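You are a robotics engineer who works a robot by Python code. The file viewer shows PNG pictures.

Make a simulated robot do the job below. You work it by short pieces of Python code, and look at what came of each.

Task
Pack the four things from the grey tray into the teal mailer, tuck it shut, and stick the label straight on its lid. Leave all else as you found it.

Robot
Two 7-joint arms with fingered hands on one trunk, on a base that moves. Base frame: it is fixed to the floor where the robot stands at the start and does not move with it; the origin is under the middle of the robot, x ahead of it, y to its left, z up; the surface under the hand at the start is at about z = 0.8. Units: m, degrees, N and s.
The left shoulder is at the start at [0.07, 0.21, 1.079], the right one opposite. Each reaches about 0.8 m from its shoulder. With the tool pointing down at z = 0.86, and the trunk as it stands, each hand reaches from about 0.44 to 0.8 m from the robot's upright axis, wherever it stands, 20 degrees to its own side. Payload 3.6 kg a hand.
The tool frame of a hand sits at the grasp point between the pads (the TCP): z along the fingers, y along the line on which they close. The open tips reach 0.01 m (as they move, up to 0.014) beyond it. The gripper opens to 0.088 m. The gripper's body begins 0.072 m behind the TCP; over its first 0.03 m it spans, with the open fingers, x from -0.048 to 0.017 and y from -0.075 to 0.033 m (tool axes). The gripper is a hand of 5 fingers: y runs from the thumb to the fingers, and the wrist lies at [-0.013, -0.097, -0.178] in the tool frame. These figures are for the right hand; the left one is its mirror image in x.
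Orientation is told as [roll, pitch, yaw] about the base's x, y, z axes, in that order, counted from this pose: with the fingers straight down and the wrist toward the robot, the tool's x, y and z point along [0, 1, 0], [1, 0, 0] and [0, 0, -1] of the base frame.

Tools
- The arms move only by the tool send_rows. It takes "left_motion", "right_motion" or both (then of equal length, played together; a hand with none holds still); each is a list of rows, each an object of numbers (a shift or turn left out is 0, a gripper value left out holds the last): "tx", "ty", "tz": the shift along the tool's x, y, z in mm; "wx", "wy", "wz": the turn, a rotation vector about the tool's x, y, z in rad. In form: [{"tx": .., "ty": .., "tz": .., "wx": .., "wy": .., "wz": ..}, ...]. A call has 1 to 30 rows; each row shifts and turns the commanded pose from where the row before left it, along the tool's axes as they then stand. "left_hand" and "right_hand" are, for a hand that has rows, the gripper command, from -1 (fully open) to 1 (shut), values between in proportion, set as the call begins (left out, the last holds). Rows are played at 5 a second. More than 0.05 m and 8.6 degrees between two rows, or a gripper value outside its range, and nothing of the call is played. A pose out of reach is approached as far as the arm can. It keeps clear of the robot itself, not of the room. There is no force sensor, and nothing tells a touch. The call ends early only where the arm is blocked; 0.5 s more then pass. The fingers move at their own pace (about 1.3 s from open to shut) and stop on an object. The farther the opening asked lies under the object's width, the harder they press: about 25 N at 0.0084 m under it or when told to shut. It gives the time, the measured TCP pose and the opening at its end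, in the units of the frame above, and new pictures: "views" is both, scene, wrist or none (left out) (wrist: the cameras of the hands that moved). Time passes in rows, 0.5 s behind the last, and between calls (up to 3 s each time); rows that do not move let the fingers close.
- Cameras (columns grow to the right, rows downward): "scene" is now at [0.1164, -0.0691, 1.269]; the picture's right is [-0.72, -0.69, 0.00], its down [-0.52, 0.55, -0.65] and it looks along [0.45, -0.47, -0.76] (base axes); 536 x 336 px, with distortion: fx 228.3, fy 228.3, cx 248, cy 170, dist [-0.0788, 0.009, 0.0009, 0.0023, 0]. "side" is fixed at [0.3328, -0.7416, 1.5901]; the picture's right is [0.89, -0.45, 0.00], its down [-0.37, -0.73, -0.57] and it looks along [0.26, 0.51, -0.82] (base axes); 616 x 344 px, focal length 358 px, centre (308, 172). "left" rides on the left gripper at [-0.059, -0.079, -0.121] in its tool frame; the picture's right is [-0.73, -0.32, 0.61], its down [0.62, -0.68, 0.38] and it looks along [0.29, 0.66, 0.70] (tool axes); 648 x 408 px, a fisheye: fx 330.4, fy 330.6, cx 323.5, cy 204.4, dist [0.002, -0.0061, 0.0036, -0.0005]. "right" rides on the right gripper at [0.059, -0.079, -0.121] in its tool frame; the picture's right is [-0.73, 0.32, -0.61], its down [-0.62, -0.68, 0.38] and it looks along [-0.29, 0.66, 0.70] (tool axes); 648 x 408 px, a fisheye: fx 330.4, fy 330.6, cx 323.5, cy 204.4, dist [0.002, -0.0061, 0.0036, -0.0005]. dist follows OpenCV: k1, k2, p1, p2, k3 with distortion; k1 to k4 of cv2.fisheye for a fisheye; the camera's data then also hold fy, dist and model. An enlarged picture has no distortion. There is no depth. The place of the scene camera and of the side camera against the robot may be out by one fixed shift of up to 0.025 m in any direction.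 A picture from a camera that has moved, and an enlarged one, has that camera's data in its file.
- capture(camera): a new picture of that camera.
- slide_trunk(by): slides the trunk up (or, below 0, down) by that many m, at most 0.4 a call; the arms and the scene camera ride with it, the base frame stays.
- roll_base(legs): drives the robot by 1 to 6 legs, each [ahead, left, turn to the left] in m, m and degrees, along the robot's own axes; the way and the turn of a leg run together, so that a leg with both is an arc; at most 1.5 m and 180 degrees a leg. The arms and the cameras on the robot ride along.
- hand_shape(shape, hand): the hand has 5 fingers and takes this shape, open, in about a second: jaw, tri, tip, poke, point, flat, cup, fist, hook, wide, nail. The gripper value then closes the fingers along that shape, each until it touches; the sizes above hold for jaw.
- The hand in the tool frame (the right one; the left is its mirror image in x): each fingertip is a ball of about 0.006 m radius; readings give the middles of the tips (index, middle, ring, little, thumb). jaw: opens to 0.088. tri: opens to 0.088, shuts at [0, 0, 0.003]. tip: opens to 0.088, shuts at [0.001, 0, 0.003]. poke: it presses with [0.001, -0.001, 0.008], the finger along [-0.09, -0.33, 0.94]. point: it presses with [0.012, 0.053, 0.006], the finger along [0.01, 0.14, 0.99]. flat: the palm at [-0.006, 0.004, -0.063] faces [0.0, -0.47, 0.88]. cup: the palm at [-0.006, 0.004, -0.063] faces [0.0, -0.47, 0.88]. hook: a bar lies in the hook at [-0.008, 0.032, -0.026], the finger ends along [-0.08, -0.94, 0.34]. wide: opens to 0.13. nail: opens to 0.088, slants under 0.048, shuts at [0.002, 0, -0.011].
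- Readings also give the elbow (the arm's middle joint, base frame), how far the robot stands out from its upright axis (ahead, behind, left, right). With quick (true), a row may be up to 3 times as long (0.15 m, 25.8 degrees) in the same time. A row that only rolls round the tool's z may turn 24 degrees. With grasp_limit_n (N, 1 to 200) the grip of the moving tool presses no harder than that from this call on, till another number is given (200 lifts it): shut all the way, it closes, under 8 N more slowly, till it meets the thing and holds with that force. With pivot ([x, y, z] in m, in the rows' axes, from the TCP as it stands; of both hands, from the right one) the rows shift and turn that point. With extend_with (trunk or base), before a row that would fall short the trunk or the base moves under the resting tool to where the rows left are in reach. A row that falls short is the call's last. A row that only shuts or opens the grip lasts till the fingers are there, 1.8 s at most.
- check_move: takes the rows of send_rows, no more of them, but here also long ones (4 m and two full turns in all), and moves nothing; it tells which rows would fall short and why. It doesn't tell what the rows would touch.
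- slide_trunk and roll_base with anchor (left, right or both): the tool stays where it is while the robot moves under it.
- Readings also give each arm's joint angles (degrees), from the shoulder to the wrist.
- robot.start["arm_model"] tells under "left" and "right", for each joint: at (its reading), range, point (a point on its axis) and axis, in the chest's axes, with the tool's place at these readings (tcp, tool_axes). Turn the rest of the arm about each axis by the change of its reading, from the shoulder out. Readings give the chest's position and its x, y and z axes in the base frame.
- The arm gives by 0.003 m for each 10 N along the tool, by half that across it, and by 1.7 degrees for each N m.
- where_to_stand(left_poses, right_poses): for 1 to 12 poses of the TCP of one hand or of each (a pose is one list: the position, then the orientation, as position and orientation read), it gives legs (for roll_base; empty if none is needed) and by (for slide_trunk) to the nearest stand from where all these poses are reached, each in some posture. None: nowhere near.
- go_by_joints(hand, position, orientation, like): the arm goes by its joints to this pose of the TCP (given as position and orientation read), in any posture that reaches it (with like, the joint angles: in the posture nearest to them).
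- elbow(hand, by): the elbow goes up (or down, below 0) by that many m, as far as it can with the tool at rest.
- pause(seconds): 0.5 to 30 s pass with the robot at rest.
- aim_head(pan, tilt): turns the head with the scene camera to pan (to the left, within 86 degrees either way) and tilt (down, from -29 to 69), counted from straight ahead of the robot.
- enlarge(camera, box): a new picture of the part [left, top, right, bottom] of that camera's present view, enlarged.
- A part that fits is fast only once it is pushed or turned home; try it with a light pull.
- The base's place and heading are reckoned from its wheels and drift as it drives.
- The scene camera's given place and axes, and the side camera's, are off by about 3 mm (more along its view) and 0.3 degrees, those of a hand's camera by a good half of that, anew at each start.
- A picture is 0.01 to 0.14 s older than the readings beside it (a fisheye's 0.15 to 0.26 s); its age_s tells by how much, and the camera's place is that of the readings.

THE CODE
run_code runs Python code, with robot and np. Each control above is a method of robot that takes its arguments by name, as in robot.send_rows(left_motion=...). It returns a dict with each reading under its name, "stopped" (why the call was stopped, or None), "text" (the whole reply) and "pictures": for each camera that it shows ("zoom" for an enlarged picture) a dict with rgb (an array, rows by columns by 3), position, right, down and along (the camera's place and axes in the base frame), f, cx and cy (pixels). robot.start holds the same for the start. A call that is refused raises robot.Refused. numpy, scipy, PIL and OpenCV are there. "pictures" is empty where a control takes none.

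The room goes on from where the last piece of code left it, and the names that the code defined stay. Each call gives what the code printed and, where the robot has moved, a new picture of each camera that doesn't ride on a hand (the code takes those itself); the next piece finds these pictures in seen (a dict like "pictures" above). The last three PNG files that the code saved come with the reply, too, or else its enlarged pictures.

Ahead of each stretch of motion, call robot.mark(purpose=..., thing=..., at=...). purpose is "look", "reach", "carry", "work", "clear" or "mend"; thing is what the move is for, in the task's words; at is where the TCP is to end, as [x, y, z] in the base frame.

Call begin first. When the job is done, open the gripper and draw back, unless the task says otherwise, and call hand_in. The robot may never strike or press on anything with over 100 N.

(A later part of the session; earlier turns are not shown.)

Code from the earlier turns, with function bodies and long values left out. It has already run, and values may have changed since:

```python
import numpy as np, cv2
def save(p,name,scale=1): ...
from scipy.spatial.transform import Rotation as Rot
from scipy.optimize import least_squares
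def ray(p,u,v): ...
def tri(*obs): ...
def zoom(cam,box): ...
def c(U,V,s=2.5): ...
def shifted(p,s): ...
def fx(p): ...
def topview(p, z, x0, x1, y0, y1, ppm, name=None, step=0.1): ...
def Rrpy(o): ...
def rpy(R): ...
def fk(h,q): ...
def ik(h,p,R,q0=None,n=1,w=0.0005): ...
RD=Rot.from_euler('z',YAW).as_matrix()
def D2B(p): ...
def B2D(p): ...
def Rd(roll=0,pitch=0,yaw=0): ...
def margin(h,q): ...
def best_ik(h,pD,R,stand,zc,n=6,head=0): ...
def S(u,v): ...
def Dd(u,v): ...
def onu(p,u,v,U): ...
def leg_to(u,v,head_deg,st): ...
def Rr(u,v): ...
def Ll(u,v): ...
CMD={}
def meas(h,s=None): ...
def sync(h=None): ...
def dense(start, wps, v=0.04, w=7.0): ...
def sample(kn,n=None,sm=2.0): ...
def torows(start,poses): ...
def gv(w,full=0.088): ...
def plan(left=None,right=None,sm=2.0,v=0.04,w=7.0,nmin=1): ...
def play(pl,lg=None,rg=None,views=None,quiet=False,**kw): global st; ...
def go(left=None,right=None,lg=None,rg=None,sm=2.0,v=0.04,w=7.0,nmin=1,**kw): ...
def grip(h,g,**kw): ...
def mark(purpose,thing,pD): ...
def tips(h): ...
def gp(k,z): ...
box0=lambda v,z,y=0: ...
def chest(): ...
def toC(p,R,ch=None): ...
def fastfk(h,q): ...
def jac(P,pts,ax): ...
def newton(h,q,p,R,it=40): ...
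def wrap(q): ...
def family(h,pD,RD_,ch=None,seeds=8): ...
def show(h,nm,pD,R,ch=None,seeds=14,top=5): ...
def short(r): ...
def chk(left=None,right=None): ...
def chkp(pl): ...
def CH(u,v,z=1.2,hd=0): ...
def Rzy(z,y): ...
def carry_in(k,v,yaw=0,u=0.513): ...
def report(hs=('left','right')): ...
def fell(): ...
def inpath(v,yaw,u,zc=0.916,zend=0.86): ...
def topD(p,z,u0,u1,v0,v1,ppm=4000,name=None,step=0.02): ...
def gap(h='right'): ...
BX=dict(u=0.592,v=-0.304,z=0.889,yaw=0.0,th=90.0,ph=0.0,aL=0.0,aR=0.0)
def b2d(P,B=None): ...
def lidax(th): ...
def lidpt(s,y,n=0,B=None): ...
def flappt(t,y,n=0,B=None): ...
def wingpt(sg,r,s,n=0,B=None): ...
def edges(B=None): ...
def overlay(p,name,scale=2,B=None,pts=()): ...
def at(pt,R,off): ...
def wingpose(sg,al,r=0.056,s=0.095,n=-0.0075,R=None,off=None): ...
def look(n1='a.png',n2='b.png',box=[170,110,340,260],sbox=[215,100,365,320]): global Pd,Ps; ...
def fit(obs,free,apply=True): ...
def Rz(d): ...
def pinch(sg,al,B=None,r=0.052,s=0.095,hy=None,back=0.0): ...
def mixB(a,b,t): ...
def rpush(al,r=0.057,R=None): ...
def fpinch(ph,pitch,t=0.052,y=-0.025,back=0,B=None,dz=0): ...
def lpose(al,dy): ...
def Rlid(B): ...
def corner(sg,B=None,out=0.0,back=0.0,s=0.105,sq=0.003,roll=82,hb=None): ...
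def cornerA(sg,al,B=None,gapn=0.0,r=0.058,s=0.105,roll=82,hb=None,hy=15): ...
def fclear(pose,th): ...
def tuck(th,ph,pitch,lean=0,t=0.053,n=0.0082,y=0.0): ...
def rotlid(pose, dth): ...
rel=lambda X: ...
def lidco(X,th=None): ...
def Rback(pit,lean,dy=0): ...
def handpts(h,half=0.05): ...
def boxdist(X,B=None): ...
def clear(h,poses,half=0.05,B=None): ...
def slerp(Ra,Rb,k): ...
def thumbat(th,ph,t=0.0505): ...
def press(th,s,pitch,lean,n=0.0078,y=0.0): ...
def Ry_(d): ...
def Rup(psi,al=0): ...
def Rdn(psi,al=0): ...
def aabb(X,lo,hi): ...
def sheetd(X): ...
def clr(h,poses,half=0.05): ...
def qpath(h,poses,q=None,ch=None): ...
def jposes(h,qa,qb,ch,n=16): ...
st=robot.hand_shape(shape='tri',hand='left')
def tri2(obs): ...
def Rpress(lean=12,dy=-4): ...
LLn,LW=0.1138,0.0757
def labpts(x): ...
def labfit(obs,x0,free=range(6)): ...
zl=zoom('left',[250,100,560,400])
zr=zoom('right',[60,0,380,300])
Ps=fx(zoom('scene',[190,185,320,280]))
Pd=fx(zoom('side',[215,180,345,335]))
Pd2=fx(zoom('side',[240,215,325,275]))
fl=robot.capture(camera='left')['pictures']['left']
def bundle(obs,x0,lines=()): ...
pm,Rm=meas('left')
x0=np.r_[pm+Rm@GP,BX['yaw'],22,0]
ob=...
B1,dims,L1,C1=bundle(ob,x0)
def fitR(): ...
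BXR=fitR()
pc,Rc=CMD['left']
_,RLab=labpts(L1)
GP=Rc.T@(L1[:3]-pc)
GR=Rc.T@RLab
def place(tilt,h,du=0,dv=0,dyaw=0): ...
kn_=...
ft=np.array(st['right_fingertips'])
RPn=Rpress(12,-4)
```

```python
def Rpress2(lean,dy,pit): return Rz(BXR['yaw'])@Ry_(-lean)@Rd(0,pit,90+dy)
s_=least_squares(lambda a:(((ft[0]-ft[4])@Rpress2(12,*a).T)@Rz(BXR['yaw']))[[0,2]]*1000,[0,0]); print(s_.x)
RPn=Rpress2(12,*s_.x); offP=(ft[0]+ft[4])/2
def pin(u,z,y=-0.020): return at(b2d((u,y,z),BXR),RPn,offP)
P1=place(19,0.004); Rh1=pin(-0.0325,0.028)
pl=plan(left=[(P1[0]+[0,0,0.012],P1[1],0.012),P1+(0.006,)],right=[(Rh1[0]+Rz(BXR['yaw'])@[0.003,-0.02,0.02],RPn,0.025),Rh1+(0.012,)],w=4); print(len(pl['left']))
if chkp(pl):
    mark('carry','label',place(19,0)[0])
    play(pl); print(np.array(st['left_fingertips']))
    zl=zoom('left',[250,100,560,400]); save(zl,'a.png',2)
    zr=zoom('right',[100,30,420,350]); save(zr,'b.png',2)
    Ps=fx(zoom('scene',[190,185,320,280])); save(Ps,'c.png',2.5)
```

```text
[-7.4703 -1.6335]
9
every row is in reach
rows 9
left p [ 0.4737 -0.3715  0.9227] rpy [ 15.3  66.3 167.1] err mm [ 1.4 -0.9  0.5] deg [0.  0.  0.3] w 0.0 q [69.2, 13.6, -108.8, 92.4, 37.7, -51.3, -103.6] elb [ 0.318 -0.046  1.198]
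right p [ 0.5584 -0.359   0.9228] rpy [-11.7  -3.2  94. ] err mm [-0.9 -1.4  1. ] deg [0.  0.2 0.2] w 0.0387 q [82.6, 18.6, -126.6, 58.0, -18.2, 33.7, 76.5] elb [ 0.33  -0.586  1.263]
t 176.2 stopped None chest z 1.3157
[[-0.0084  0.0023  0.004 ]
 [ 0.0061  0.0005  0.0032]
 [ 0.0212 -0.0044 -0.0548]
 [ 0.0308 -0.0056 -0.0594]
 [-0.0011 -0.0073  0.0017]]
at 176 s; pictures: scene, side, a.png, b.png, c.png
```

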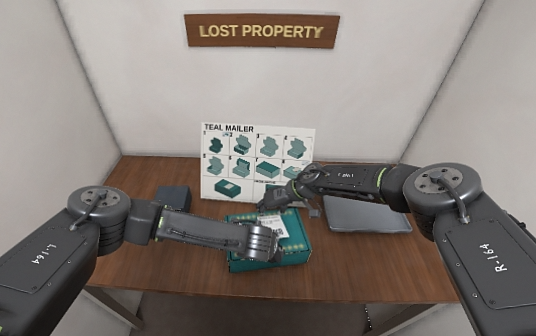

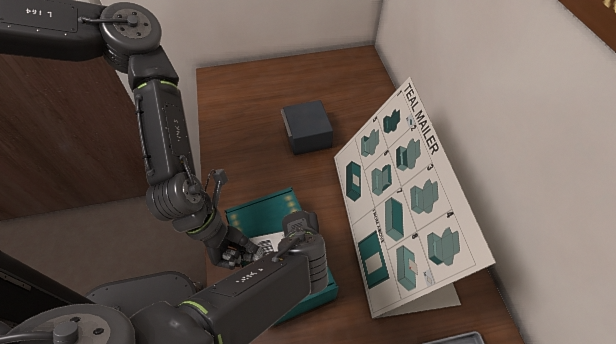

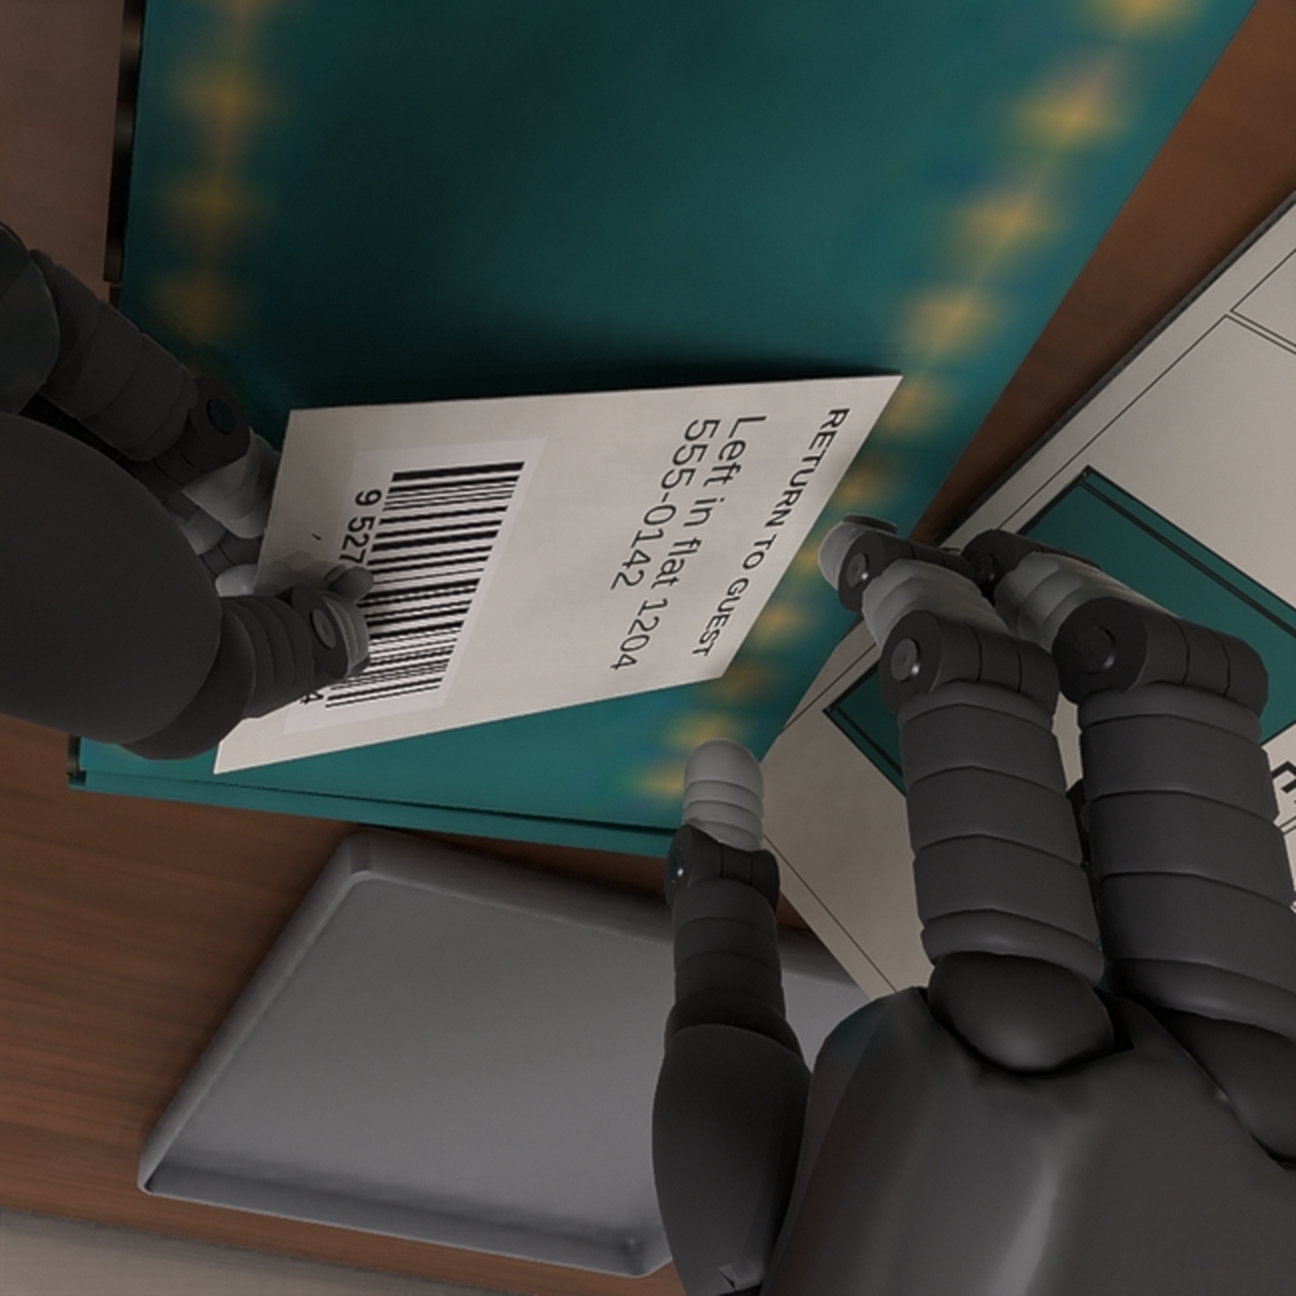

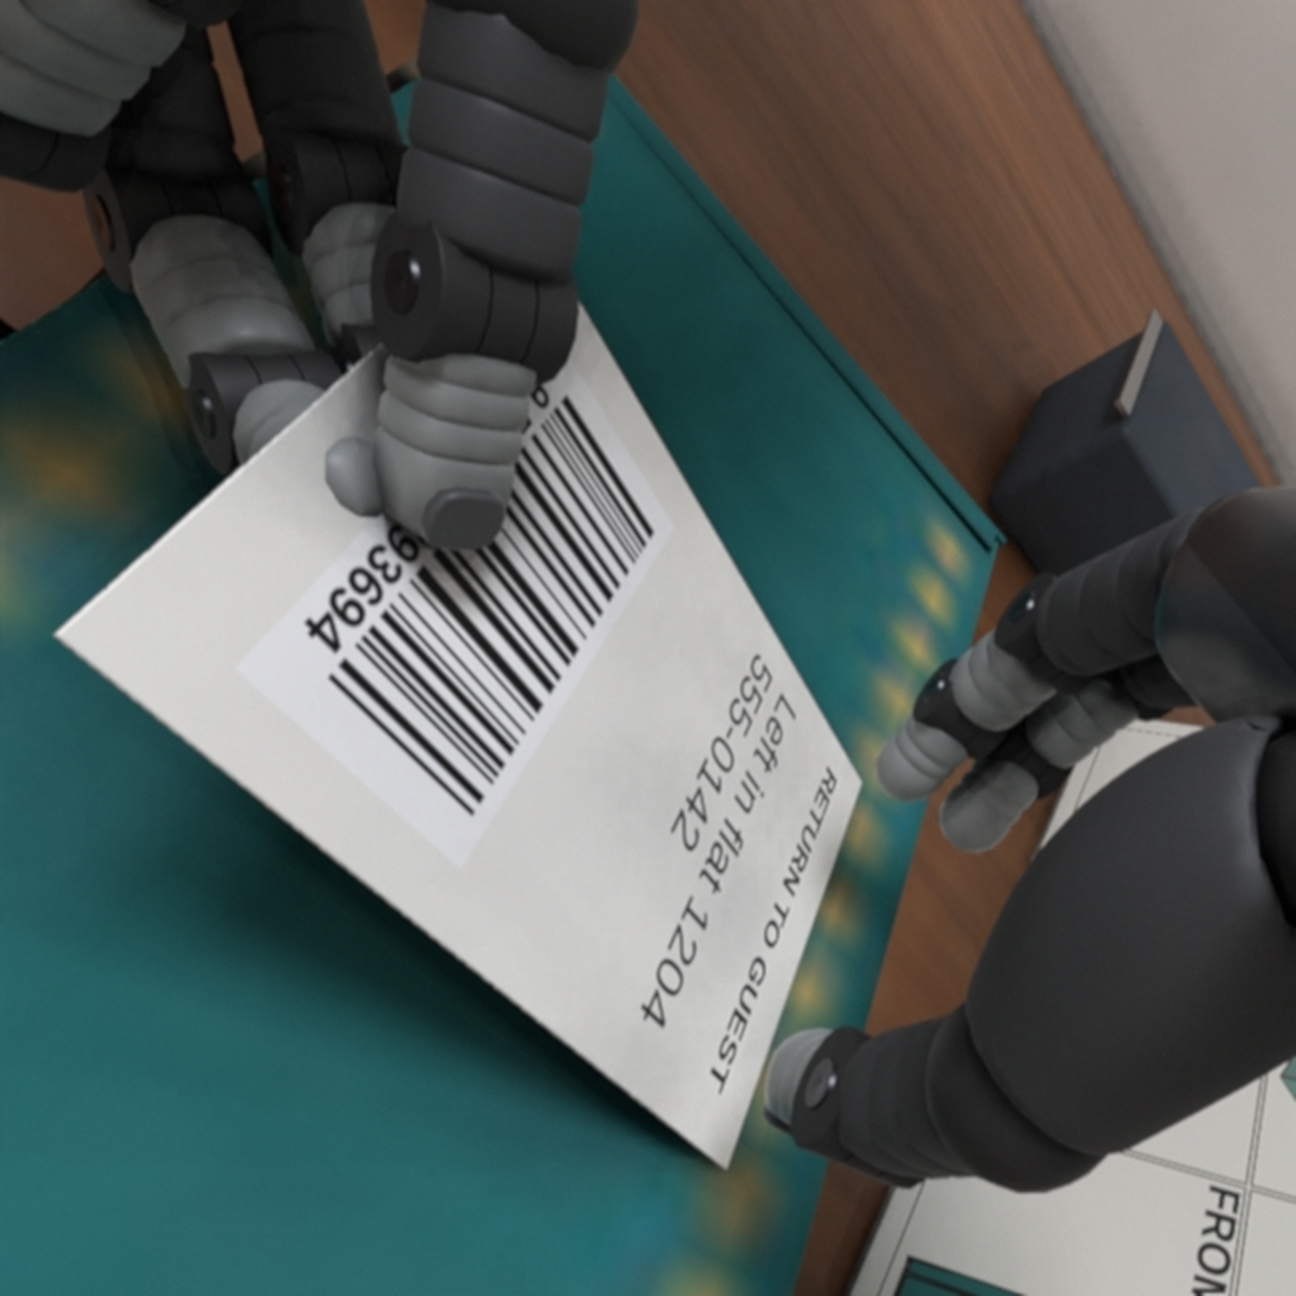

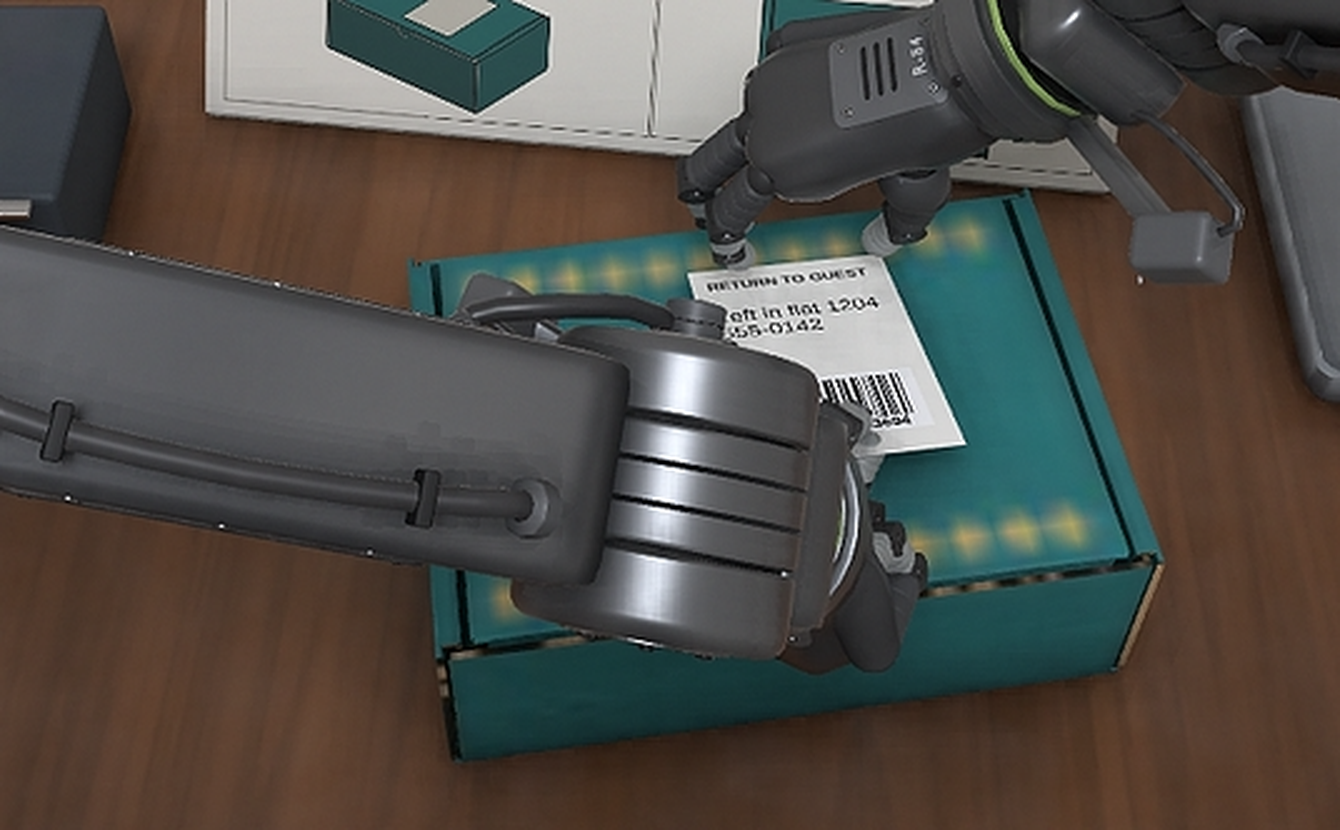

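```python
pm,Rm=meas('left'); x0=np.r_[pm+Rm@GP,BX['yaw'],19,0]
ob=[('left',zl,2,dict(lBL=(291,410),lTL=(902,374),lTR=(722,677),lBR=(214,772),FRt=(70,787))),
    ('right',zr,2,dict(lBR=(54,634),lTR=(727,1168),lTL=(862,782),BLt=(1004,541))),
    ('scene',Ps,2.5,dict(lTL=(687,271),lTR=(882,255),lBR=(966,445),FLt=(436,655),FLb=(456,760),FRt=(1163,564),FRb=(1121,667),BRt=(1027,190),BLt=(410,260)))]
ln=[('left',zl,2,0.0,[(1258,0),(1050,302),(920,520)]),('right',zr,2,0.0,[(868,1030),(795,1290)])]
B2,dims,L2,C2=bundle(ob,x0,ln)
def tri3(obs,C,B):
    A=np.zeros((3,3)); b=np.zeros(3); rs=[]
    for cam,p,sc,uv in obs:
        o,d=ray(p,*c(*uv,sc)); o=B2D(o)+C[cam][:3]; d=Rot.from_rotvec(np.radians(C[cam][3:])).apply(RD.T@d); M=np.eye(3)-np.outer(d,d); A+=M; b+=M@o; rs.append((o,M))
    X=np.linalg.solve(A,b); return ((X-b2d((0,0,0),B))@Rz(B['yaw'])).round(4),[round(float(np.linalg.norm(M@(X-o))*1000),1) for o,M in rs]
print('thumb',tri3([('left',zl,2,(723,778)),('right',zr,2,(808,1075)),('scene',Ps,2.5,(882,238))],C2,B2))
print('index',tri3([('left',zl,2,(853,555)),('right',zr,2,(912,765)),('scene',Ps,2.5,(733,255))],C2,B2))
print('by reading',((tips('right')[[4,0]]-b2d((0,0,0),BXR))@Rz(BXR['yaw'])).round(4))
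```

```text
{'u': 0.5884, 'v': -0.3299, 'z': 0.8819, 'yaw': 10.7573} [0.1597 0.248  0.0814]
{'le:lBL': 0.0, 'le:lTL': 0.3, 'le:lTR': 0.4, 'le:lBR': 0.2, 'le:FRt': 0.4, 'ri:lBR': 0.1, 'ri:lTR': 0.1, 'ri:lTL': 0.2, 'ri:BLt': 0.3, 'sc:lTL': 0.7, 'sc:lTR': 0.7, 'sc:lBR': 0.0, 'sc:FLt': 1.3, 'sc:FLb': 1.1, 'sc:FRt': 0.7, 'sc:FRb': 0.7, 'sc:BRt': 0.4, 'sc:BLt': 0.3}
{'left': [-1.1, 0.3, 2.6, 0.1, -0.0, -0.1], 'right': [1.9, 1.8, -2.4, -0.1, 0.1, -0.1], 'scene': [1.0, -2.5, -4.4, -0.0, 0.1, -0.0]}
{'BL': array([-0.1294,  0.0186,  0.0443]), 'BR': array([-0.13  , -0.0571,  0.043 ]), 'TL': array([-0.0226,  0.0183,  0.0048]), 'TR': array([-0.0233, -0.0574,  0.0035])} yaw -0.13 tilt 20.3 roll 1.1
thumb (array([-0.0381, -0.0516,  0.0352]), [0.7, 0.5, 0.4])
index (array([-0.0379,  0.0028,  0.0351]), [1.8, 1.3, 2.3])
by reading [[-0.0335 -0.0477  0.029 ]
 [-0.0337  0.0054  0.0291]]
at 176 s; pictures: none, as the robot has not moved
```

```python
Zb=Rz(B2['yaw']); pc,Rc=CMD['left']; pr,Rr=CMD['right']
P_,RLab=labpts(L2); axl=RLab[:,0]; Rfix=Rot.from_rotvec(axl*np.radians(-0.9)).as_matrix()
pL2=pc+Zb@[0.0007,-0.0004,-0.0045]; pR2=pr+Zb@[0.003,0.004,-0.0235]
pl=plan(left=[(pL2,Rfix@Rc,0.003,2),(pL2,None,0.003,3)],right=[(pr+Zb@[0.003,0.004,-0.011],None,0.006,2),(pR2,None,0.004,3)],sm=1.2)
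mark('work','label',pR2)
play(pl); print(np.array(st['left_fingertips'])); print(np.array(st['right_fingertips']))
zl=zoom('left',[250,100,560,400]); save(zl,'a.png',2)
zr=zoom('right',[100,30,420,350]); save(zr,'b.png',2)
```

```text
rows 7
left p [ 0.4723 -0.3724  0.9184] rpy [ 17.2  66.8 169.2] err mm [-0.8 -1.5  0.7] deg [-0.  -0.2  0.3] w 0.0 q [68.2, 13.6, -108.7, 91.9, 35.9, -50.7, -102.5] elb [ 0.316 -0.044  1.192]
right p [ 0.5619 -0.354   0.9009] rpy [-11.9  -3.1  93.9] err mm [ 0.4 -0.9  2.6] deg [-0.   0.   0.1] w 0.0401 q [78.6, 15.9, -125.1, 51.8, -18.0, 35.0, 74.4] elb [ 0.33  -0.573  1.241]
t 178.2 stopped None chest z 1.316
[[-0.0072  0.0034  0.0045]
 [ 0.0061  0.0005  0.0032]
 [ 0.0212 -0.0044 -0.0548]
 [ 0.0308 -0.0056 -0.0594]
 [-0.0008 -0.0056  0.0023]]
[[ 0.0069  0.026   0.0047]
 [-0.0071  0.0259  0.0037]
 [-0.022  -0.0067 -0.0462]
 [-0.0307 -0.0071 -0.0518]
 [-0.0028 -0.0271  0.0016]]
at 178 s; pictures: scene, side, a.png, b.png
```

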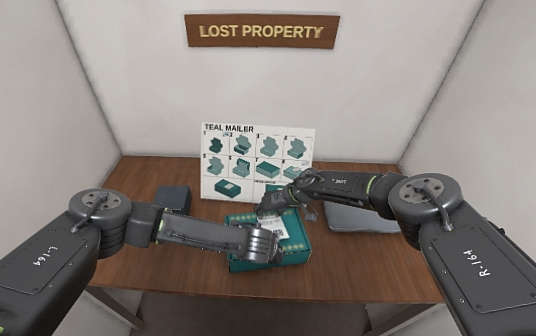

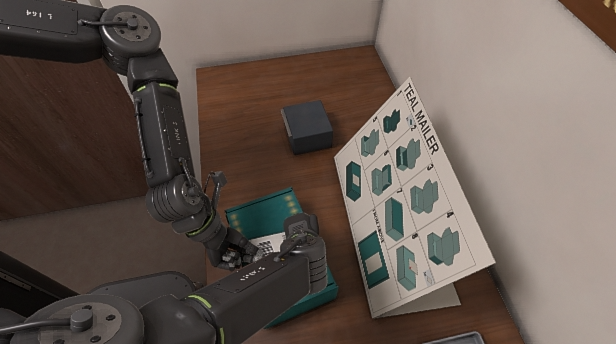

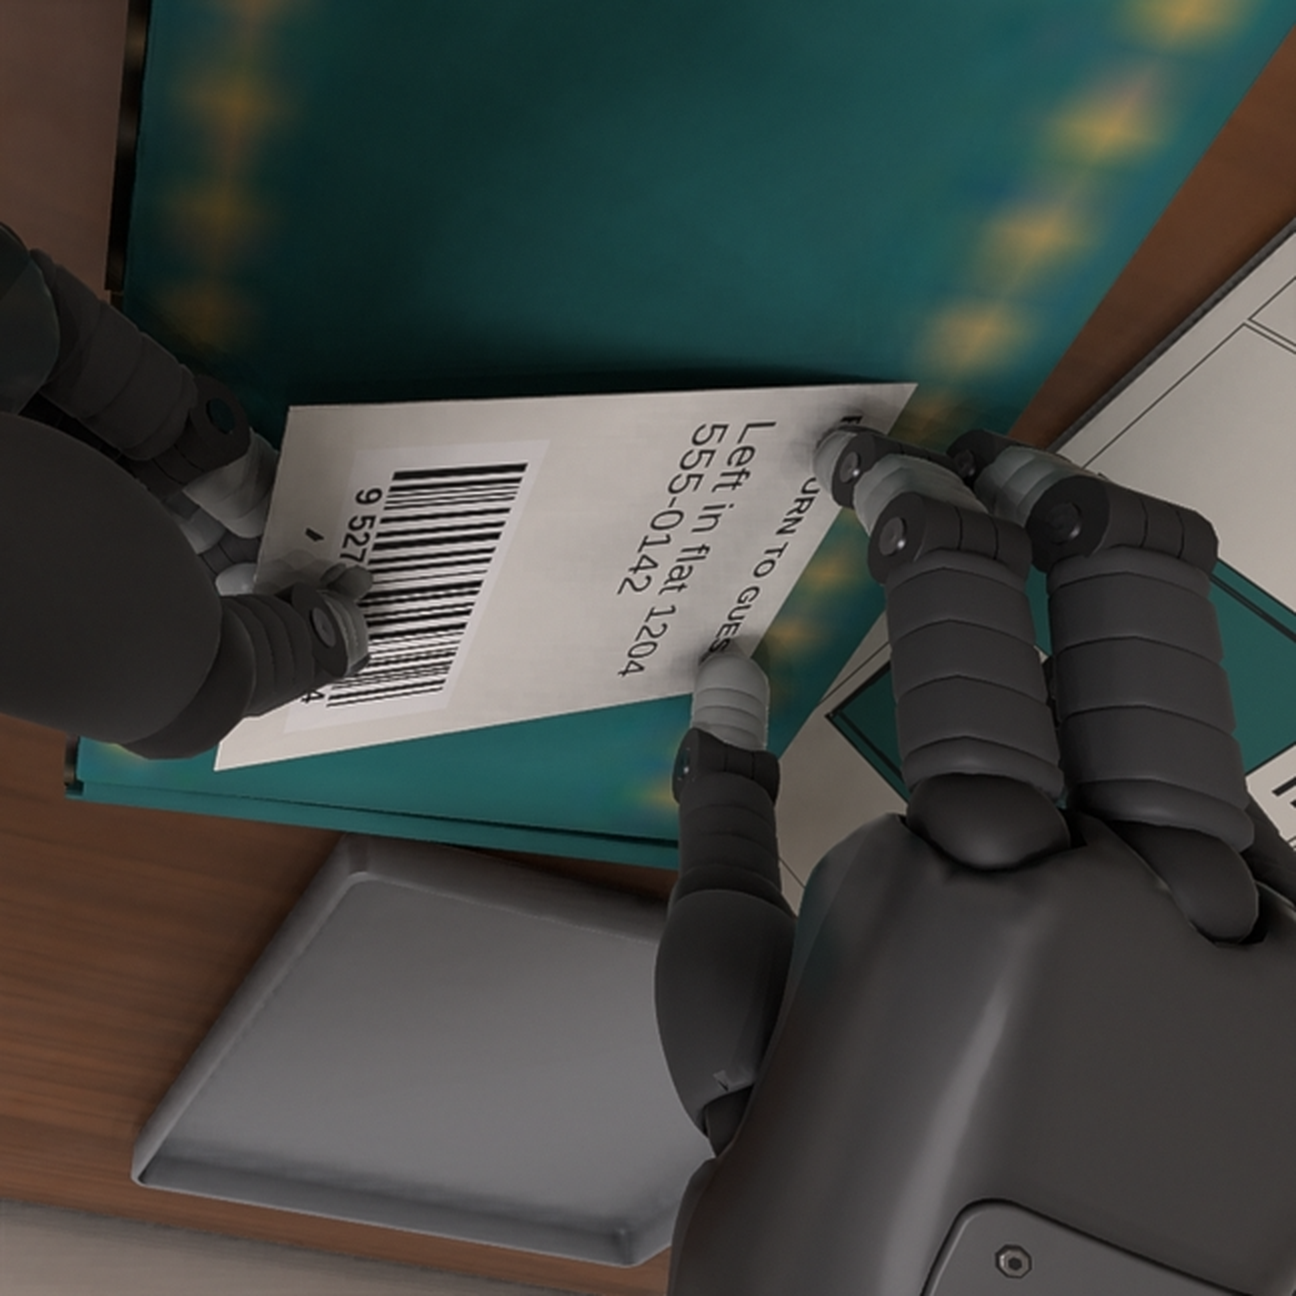

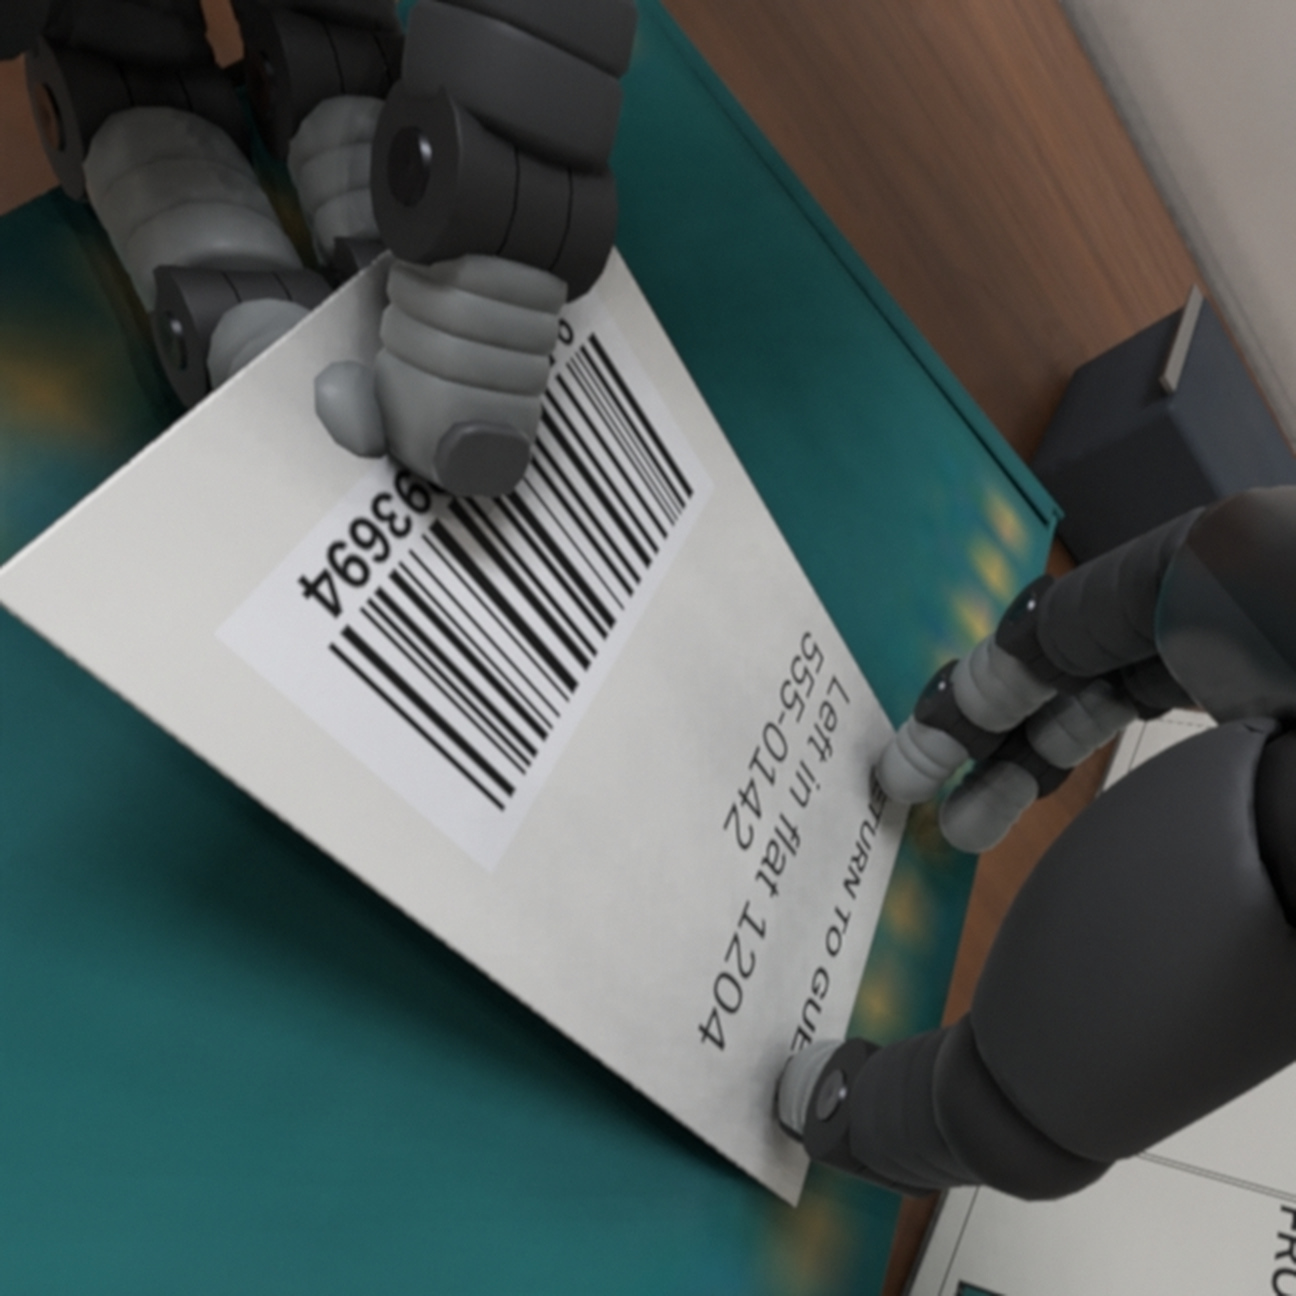

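```python
pc,Rc=CMD['left']; pr,Rr=CMD['right']
wl=[(pc,None,0.01,2),(pc+Zb@[-0.026,0,0.003],None,0.005),(pc+Zb@[-0.05,0.005,0.010],None,0.012),(pc+Zb@[-0.06,0.13,0.05],None,0.03)]
wr=[(pr+[0,0,-0.0015],None,0.01,2),(pr+[0,0,-0.004],None,0.01,4),(pr+[0,0,-0.004],None,0.01,7.6)]
pl=plan(left=wl,right=wr,sm=1.5); print(len(pl['left']))
if chkp(pl):
    mark('clear','label',wl[-1][0])
    play(pl,lg=gv(0.009)); print(np.array(st['right_fingertips']))
    zr=zoom('right',[60,0,420,360]); save(zr,'b.png',2)
    Ps=fx(zoom('scene',[190,185,320,280])); save(Ps,'c.png',2.5)
```

```text
16
every row is in reach
rows 16
left p [ 0.3889 -0.2535  0.969 ] rpy [ 17.3  66.6 169.3] err mm [-1.   0.8  1.3] deg [-0.   0.   0.4] w 0.0085 q [72.1, 39.2, -112.4, 126.5, 26.6, -58.6, -96.7] elb [0.275 0.084 1.226]
right p [ 0.5614 -0.3537  0.8973] rpy [-11.7  -2.9  93.9] err mm [-0.1 -0.5  3. ] deg [-0.3  0.2  0.1] w 0.0399 q [77.9, 15.4, -125.1, 50.8, -17.9, 35.3, 74.2] elb [ 0.33  -0.568  1.234]
t 182.8 stopped None chest z 1.3159
[[ 0.0071  0.0256  0.0033]
 [-0.0071  0.0259  0.0037]
 [-0.022  -0.0067 -0.0462]
 [-0.0307 -0.0071 -0.0518]
 [ 0.0012 -0.0273  0.0031]]
at 183 s; pictures: scene, side, b.png, c.png
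```

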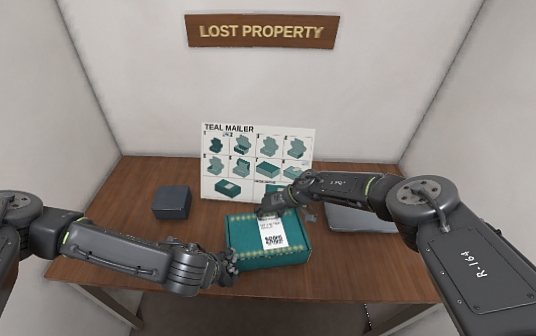

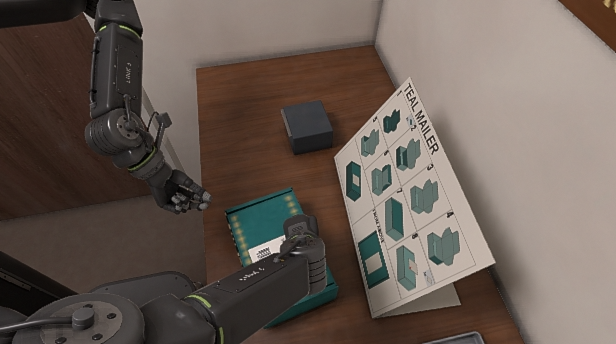

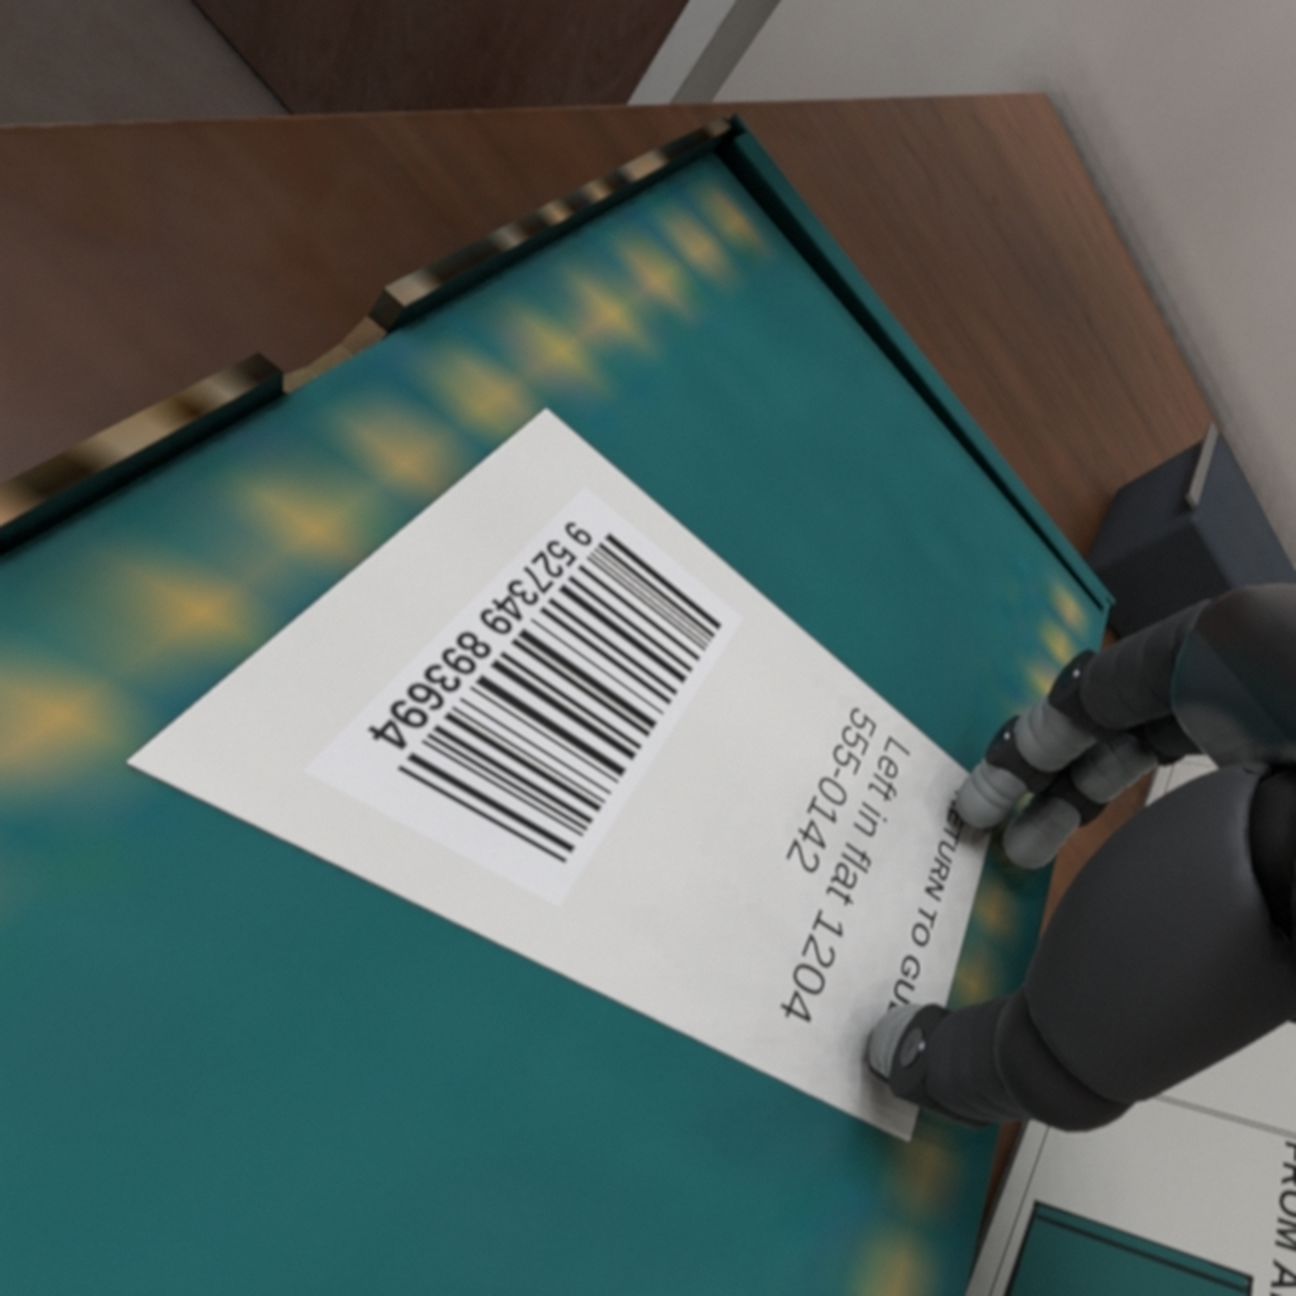

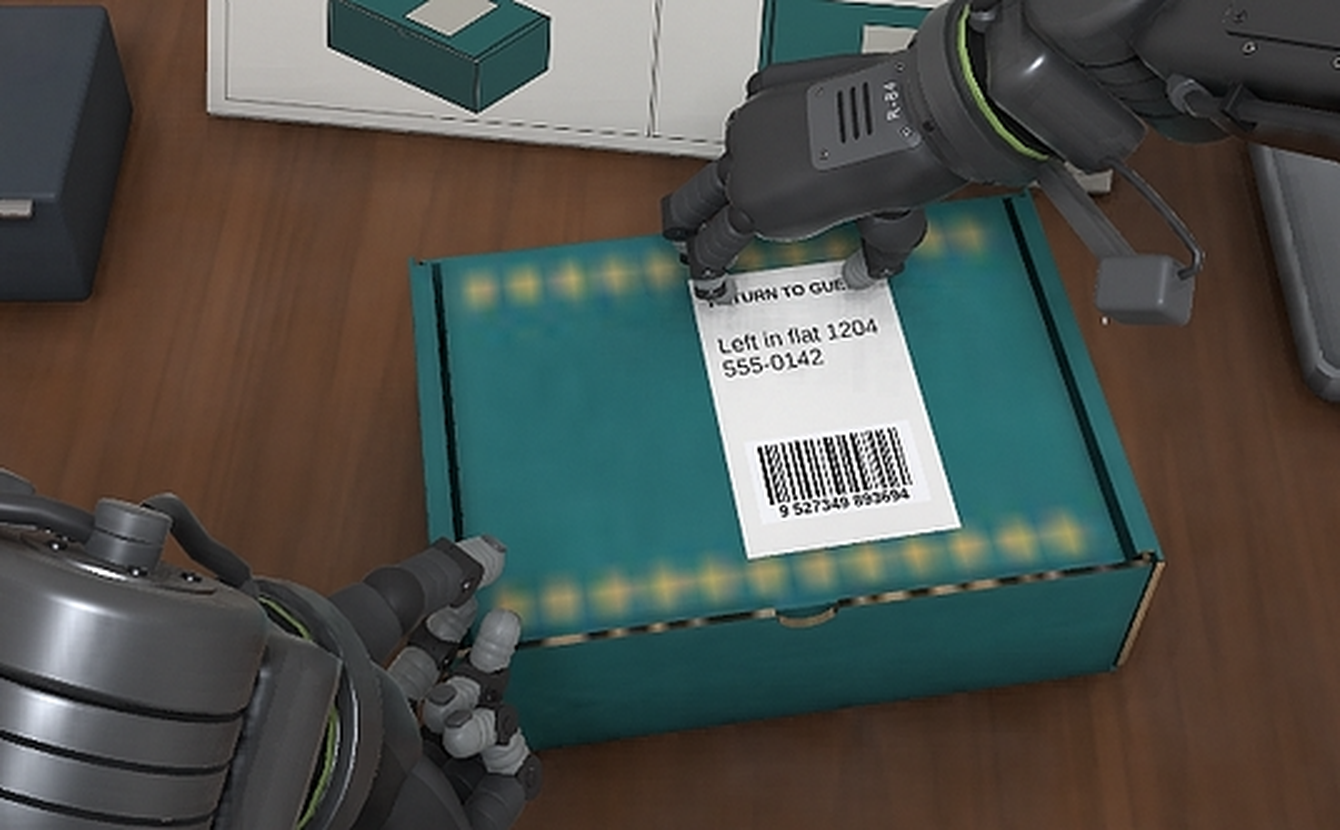

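```python
x0=np.r_[b2d((-0.136,-0.02,0)),BX['yaw'],0,0]
ob=[('right',zr,2,dict(lBR=(127,762),lBL=(546,408),lTR=(910,1140),FLt=(736,113),BLt=(1114,601))),
    ('scene',Ps,2.5,dict(lBL=(749,559),lBR=(961,526),FRt=(1164,562),FRb=(1121,667),BRt=(1027,190),BLt=(411,260)))]
B3,dims,L3,C3=bundle(ob,x0)
print('thumb',tri3([('right',zr,2,(900,1040)),('scene',Ps,2.5,(862,272))],C3,B3),'index',tri3([('right',zr,2,(983,800)),('scene',Ps,2.5,(714,290))],C3,B3))
```

```text
{'u': 0.5861, 'v': -0.3299, 'z': 0.8885, 'yaw': 10.7693} [0.1596 0.2474 0.0814]
{'ri:lBR': 0.1, 'ri:lBL': 0.1, 'ri:lTR': 0.1, 'ri:FLt': 0.1, 'ri:BLt': 0.2, 'sc:lBL': 0.1, 'sc:lBR': 0.1, 'sc:FRt': 0.4, 'sc:FRb': 0.3, 'sc:BRt': 0.1, 'sc:BLt': 0.2}
{'right': [0.5, 1.0, -0.1, -0.0, 0.0, 0.1], 'scene': [-0.5, -1.0, 0.1, -0.1, 0.1, -0.2]}
{'BL': array([-0.1373,  0.0165, -0.0028]), 'BR': array([-0.1355, -0.0591, -0.0025]), 'TL': array([-0.0235,  0.0192, -0.0011]), 'TR': array([-0.0217, -0.0564, -0.0008])} yaw 1.36 tilt -0.9 roll -0.2
thumb (array([-0.0363, -0.0461,  0.0088]), [1.5, 1.5]) index (array([-0.0327,  0.0104,  0.0053]), [0.2, 0.2])
at 183 s; pictures: none, as the robot has not moved
```

```python
BX.update({k:float(B3[k]) for k in ('u','v','z','yaw')}); BXR=dict(BX)
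pr,Rr=CMD['right']; cur=rel(pr+Rr@offP); print('commanded tips',cur)
def dab(u,lean,lift=0.0):
    R=Rpress2(lean,-5,-0.8); return at(b2d((u+(cur[0]+0.0345),cur[1]-0.001,cur[2]-0.001-0.0165*(-0.0345-u)+lift)),R,offP)
stations=[(-0.056,7,0.006),(-0.080,3,0.04),(-0.104,2,0.006),(-0.126,2,0.04)]
Lrest=(np.array([0.40,-0.06,1.03]),Rz(-30)@Rup(0,25))
mark('work','label',dab(-0.126,2)[0])
for i,(u_,ln_,w_) in enumerate(stations):
    up=CMD['right'][0]+[0,0,0.014]
    wr=[(up,None,0.01,1),dab(u_,ln_,0.014)+(0.01,2),dab(u_,ln_,0.006)+(0.01,1),dab(u_,ln_)+(0.01,1.2)]
    pl=plan(right=wr,left=[Lrest] if i==0 else None,sm=0.8)
    if not chkp(pl): break
    # the fingers change their spread only once they are off the label
    play({h:v[:1] for h,v in pl.items()},quiet=True) if False else None
    print(len(pl['right']),[rel(p+R@offP)[[0,2]].tolist() for p,R in pl['right']])
    break
```

```text
commanded tips [-0.0311 -0.0179  0.0012]
every row is in reach
6 [[-0.0311, 0.0096], [-0.0375, 0.0148], [-0.0483, 0.0141], [-0.0526, 0.009], [-0.0526, 0.0028], [-0.0526, -0.0002]]
at 183 s; pictures: scene, side
```

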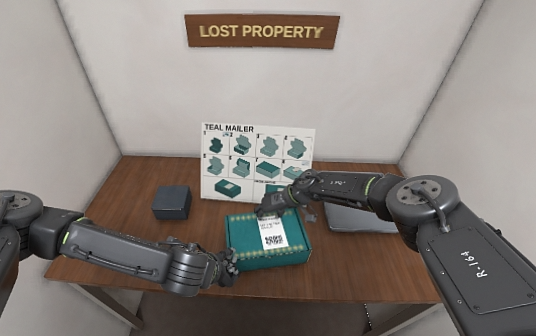

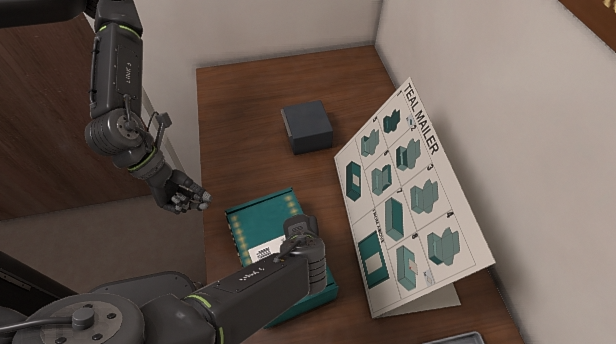

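```python
mark('work','label',dab(-0.126,2)[0])
go(right=[(CMD['right'][0]+[0,0,0.015],None,0.01,1.2)],sm=0.8,quiet=True)
for i,(u_,ln_,w_) in enumerate(stations):
    wr=[dab(u_,ln_,0.015)+(0.01,2.2),dab(u_,ln_,0.006)+(0.01,1),dab(u_,ln_)+(0.01,1.2),dab(u_,ln_)+(0.01,2.5)]
    if i<3: wr.append(dab(u_,ln_,0.016)+(0.01,1.3))
    pl=plan(right=wr,left=[Lrest] if i==0 else None,sm=0.8)
    play(pl,rg=gv(w_),lg=-1 if i==0 else None,quiet=i<3)
    if st['stopped'] or 'short' in st['text']: print(st['text']); break
print(np.array(st['right_fingertips'])); print(rel(tips('right')))
zr=zoom('right',[60,60,480,408]); save(zr,'b.png',2)
Ps=fx(zoom('scene',[190,185,320,280])); save(Ps,'c.png',2.5)
```

```text
rows 8
right p [ 0.4721 -0.37    0.8923] rpy [-2.1 -0.8 95.7] err mm [-0.4  0.8  1.1] deg [-0.2 -0.1 -0.1] w 0.0397 q [83.2, 23.5, -130.4, 73.2, -25.7, 30.6, 86.3] elb [ 0.322 -0.611  1.266]
t 193.5 stopped None chest z 1.3186
[[ 0.0071  0.026   0.0035]
 [-0.0071  0.0257  0.0028]
 [-0.0206 -0.0068 -0.046 ]
 [-0.0307 -0.0071 -0.0518]
 [ 0.0003 -0.0266  0.0017]]
[[-0.1242  0.0085  0.0004]
 [-0.1101  0.0069  0.0017]
 [-0.1014 -0.0272  0.0505]
 [-0.0916 -0.0284  0.0566]
 [-0.1221 -0.0445  0.0018]]
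at 195 s; pictures: scene, side, b.png, c.png
```

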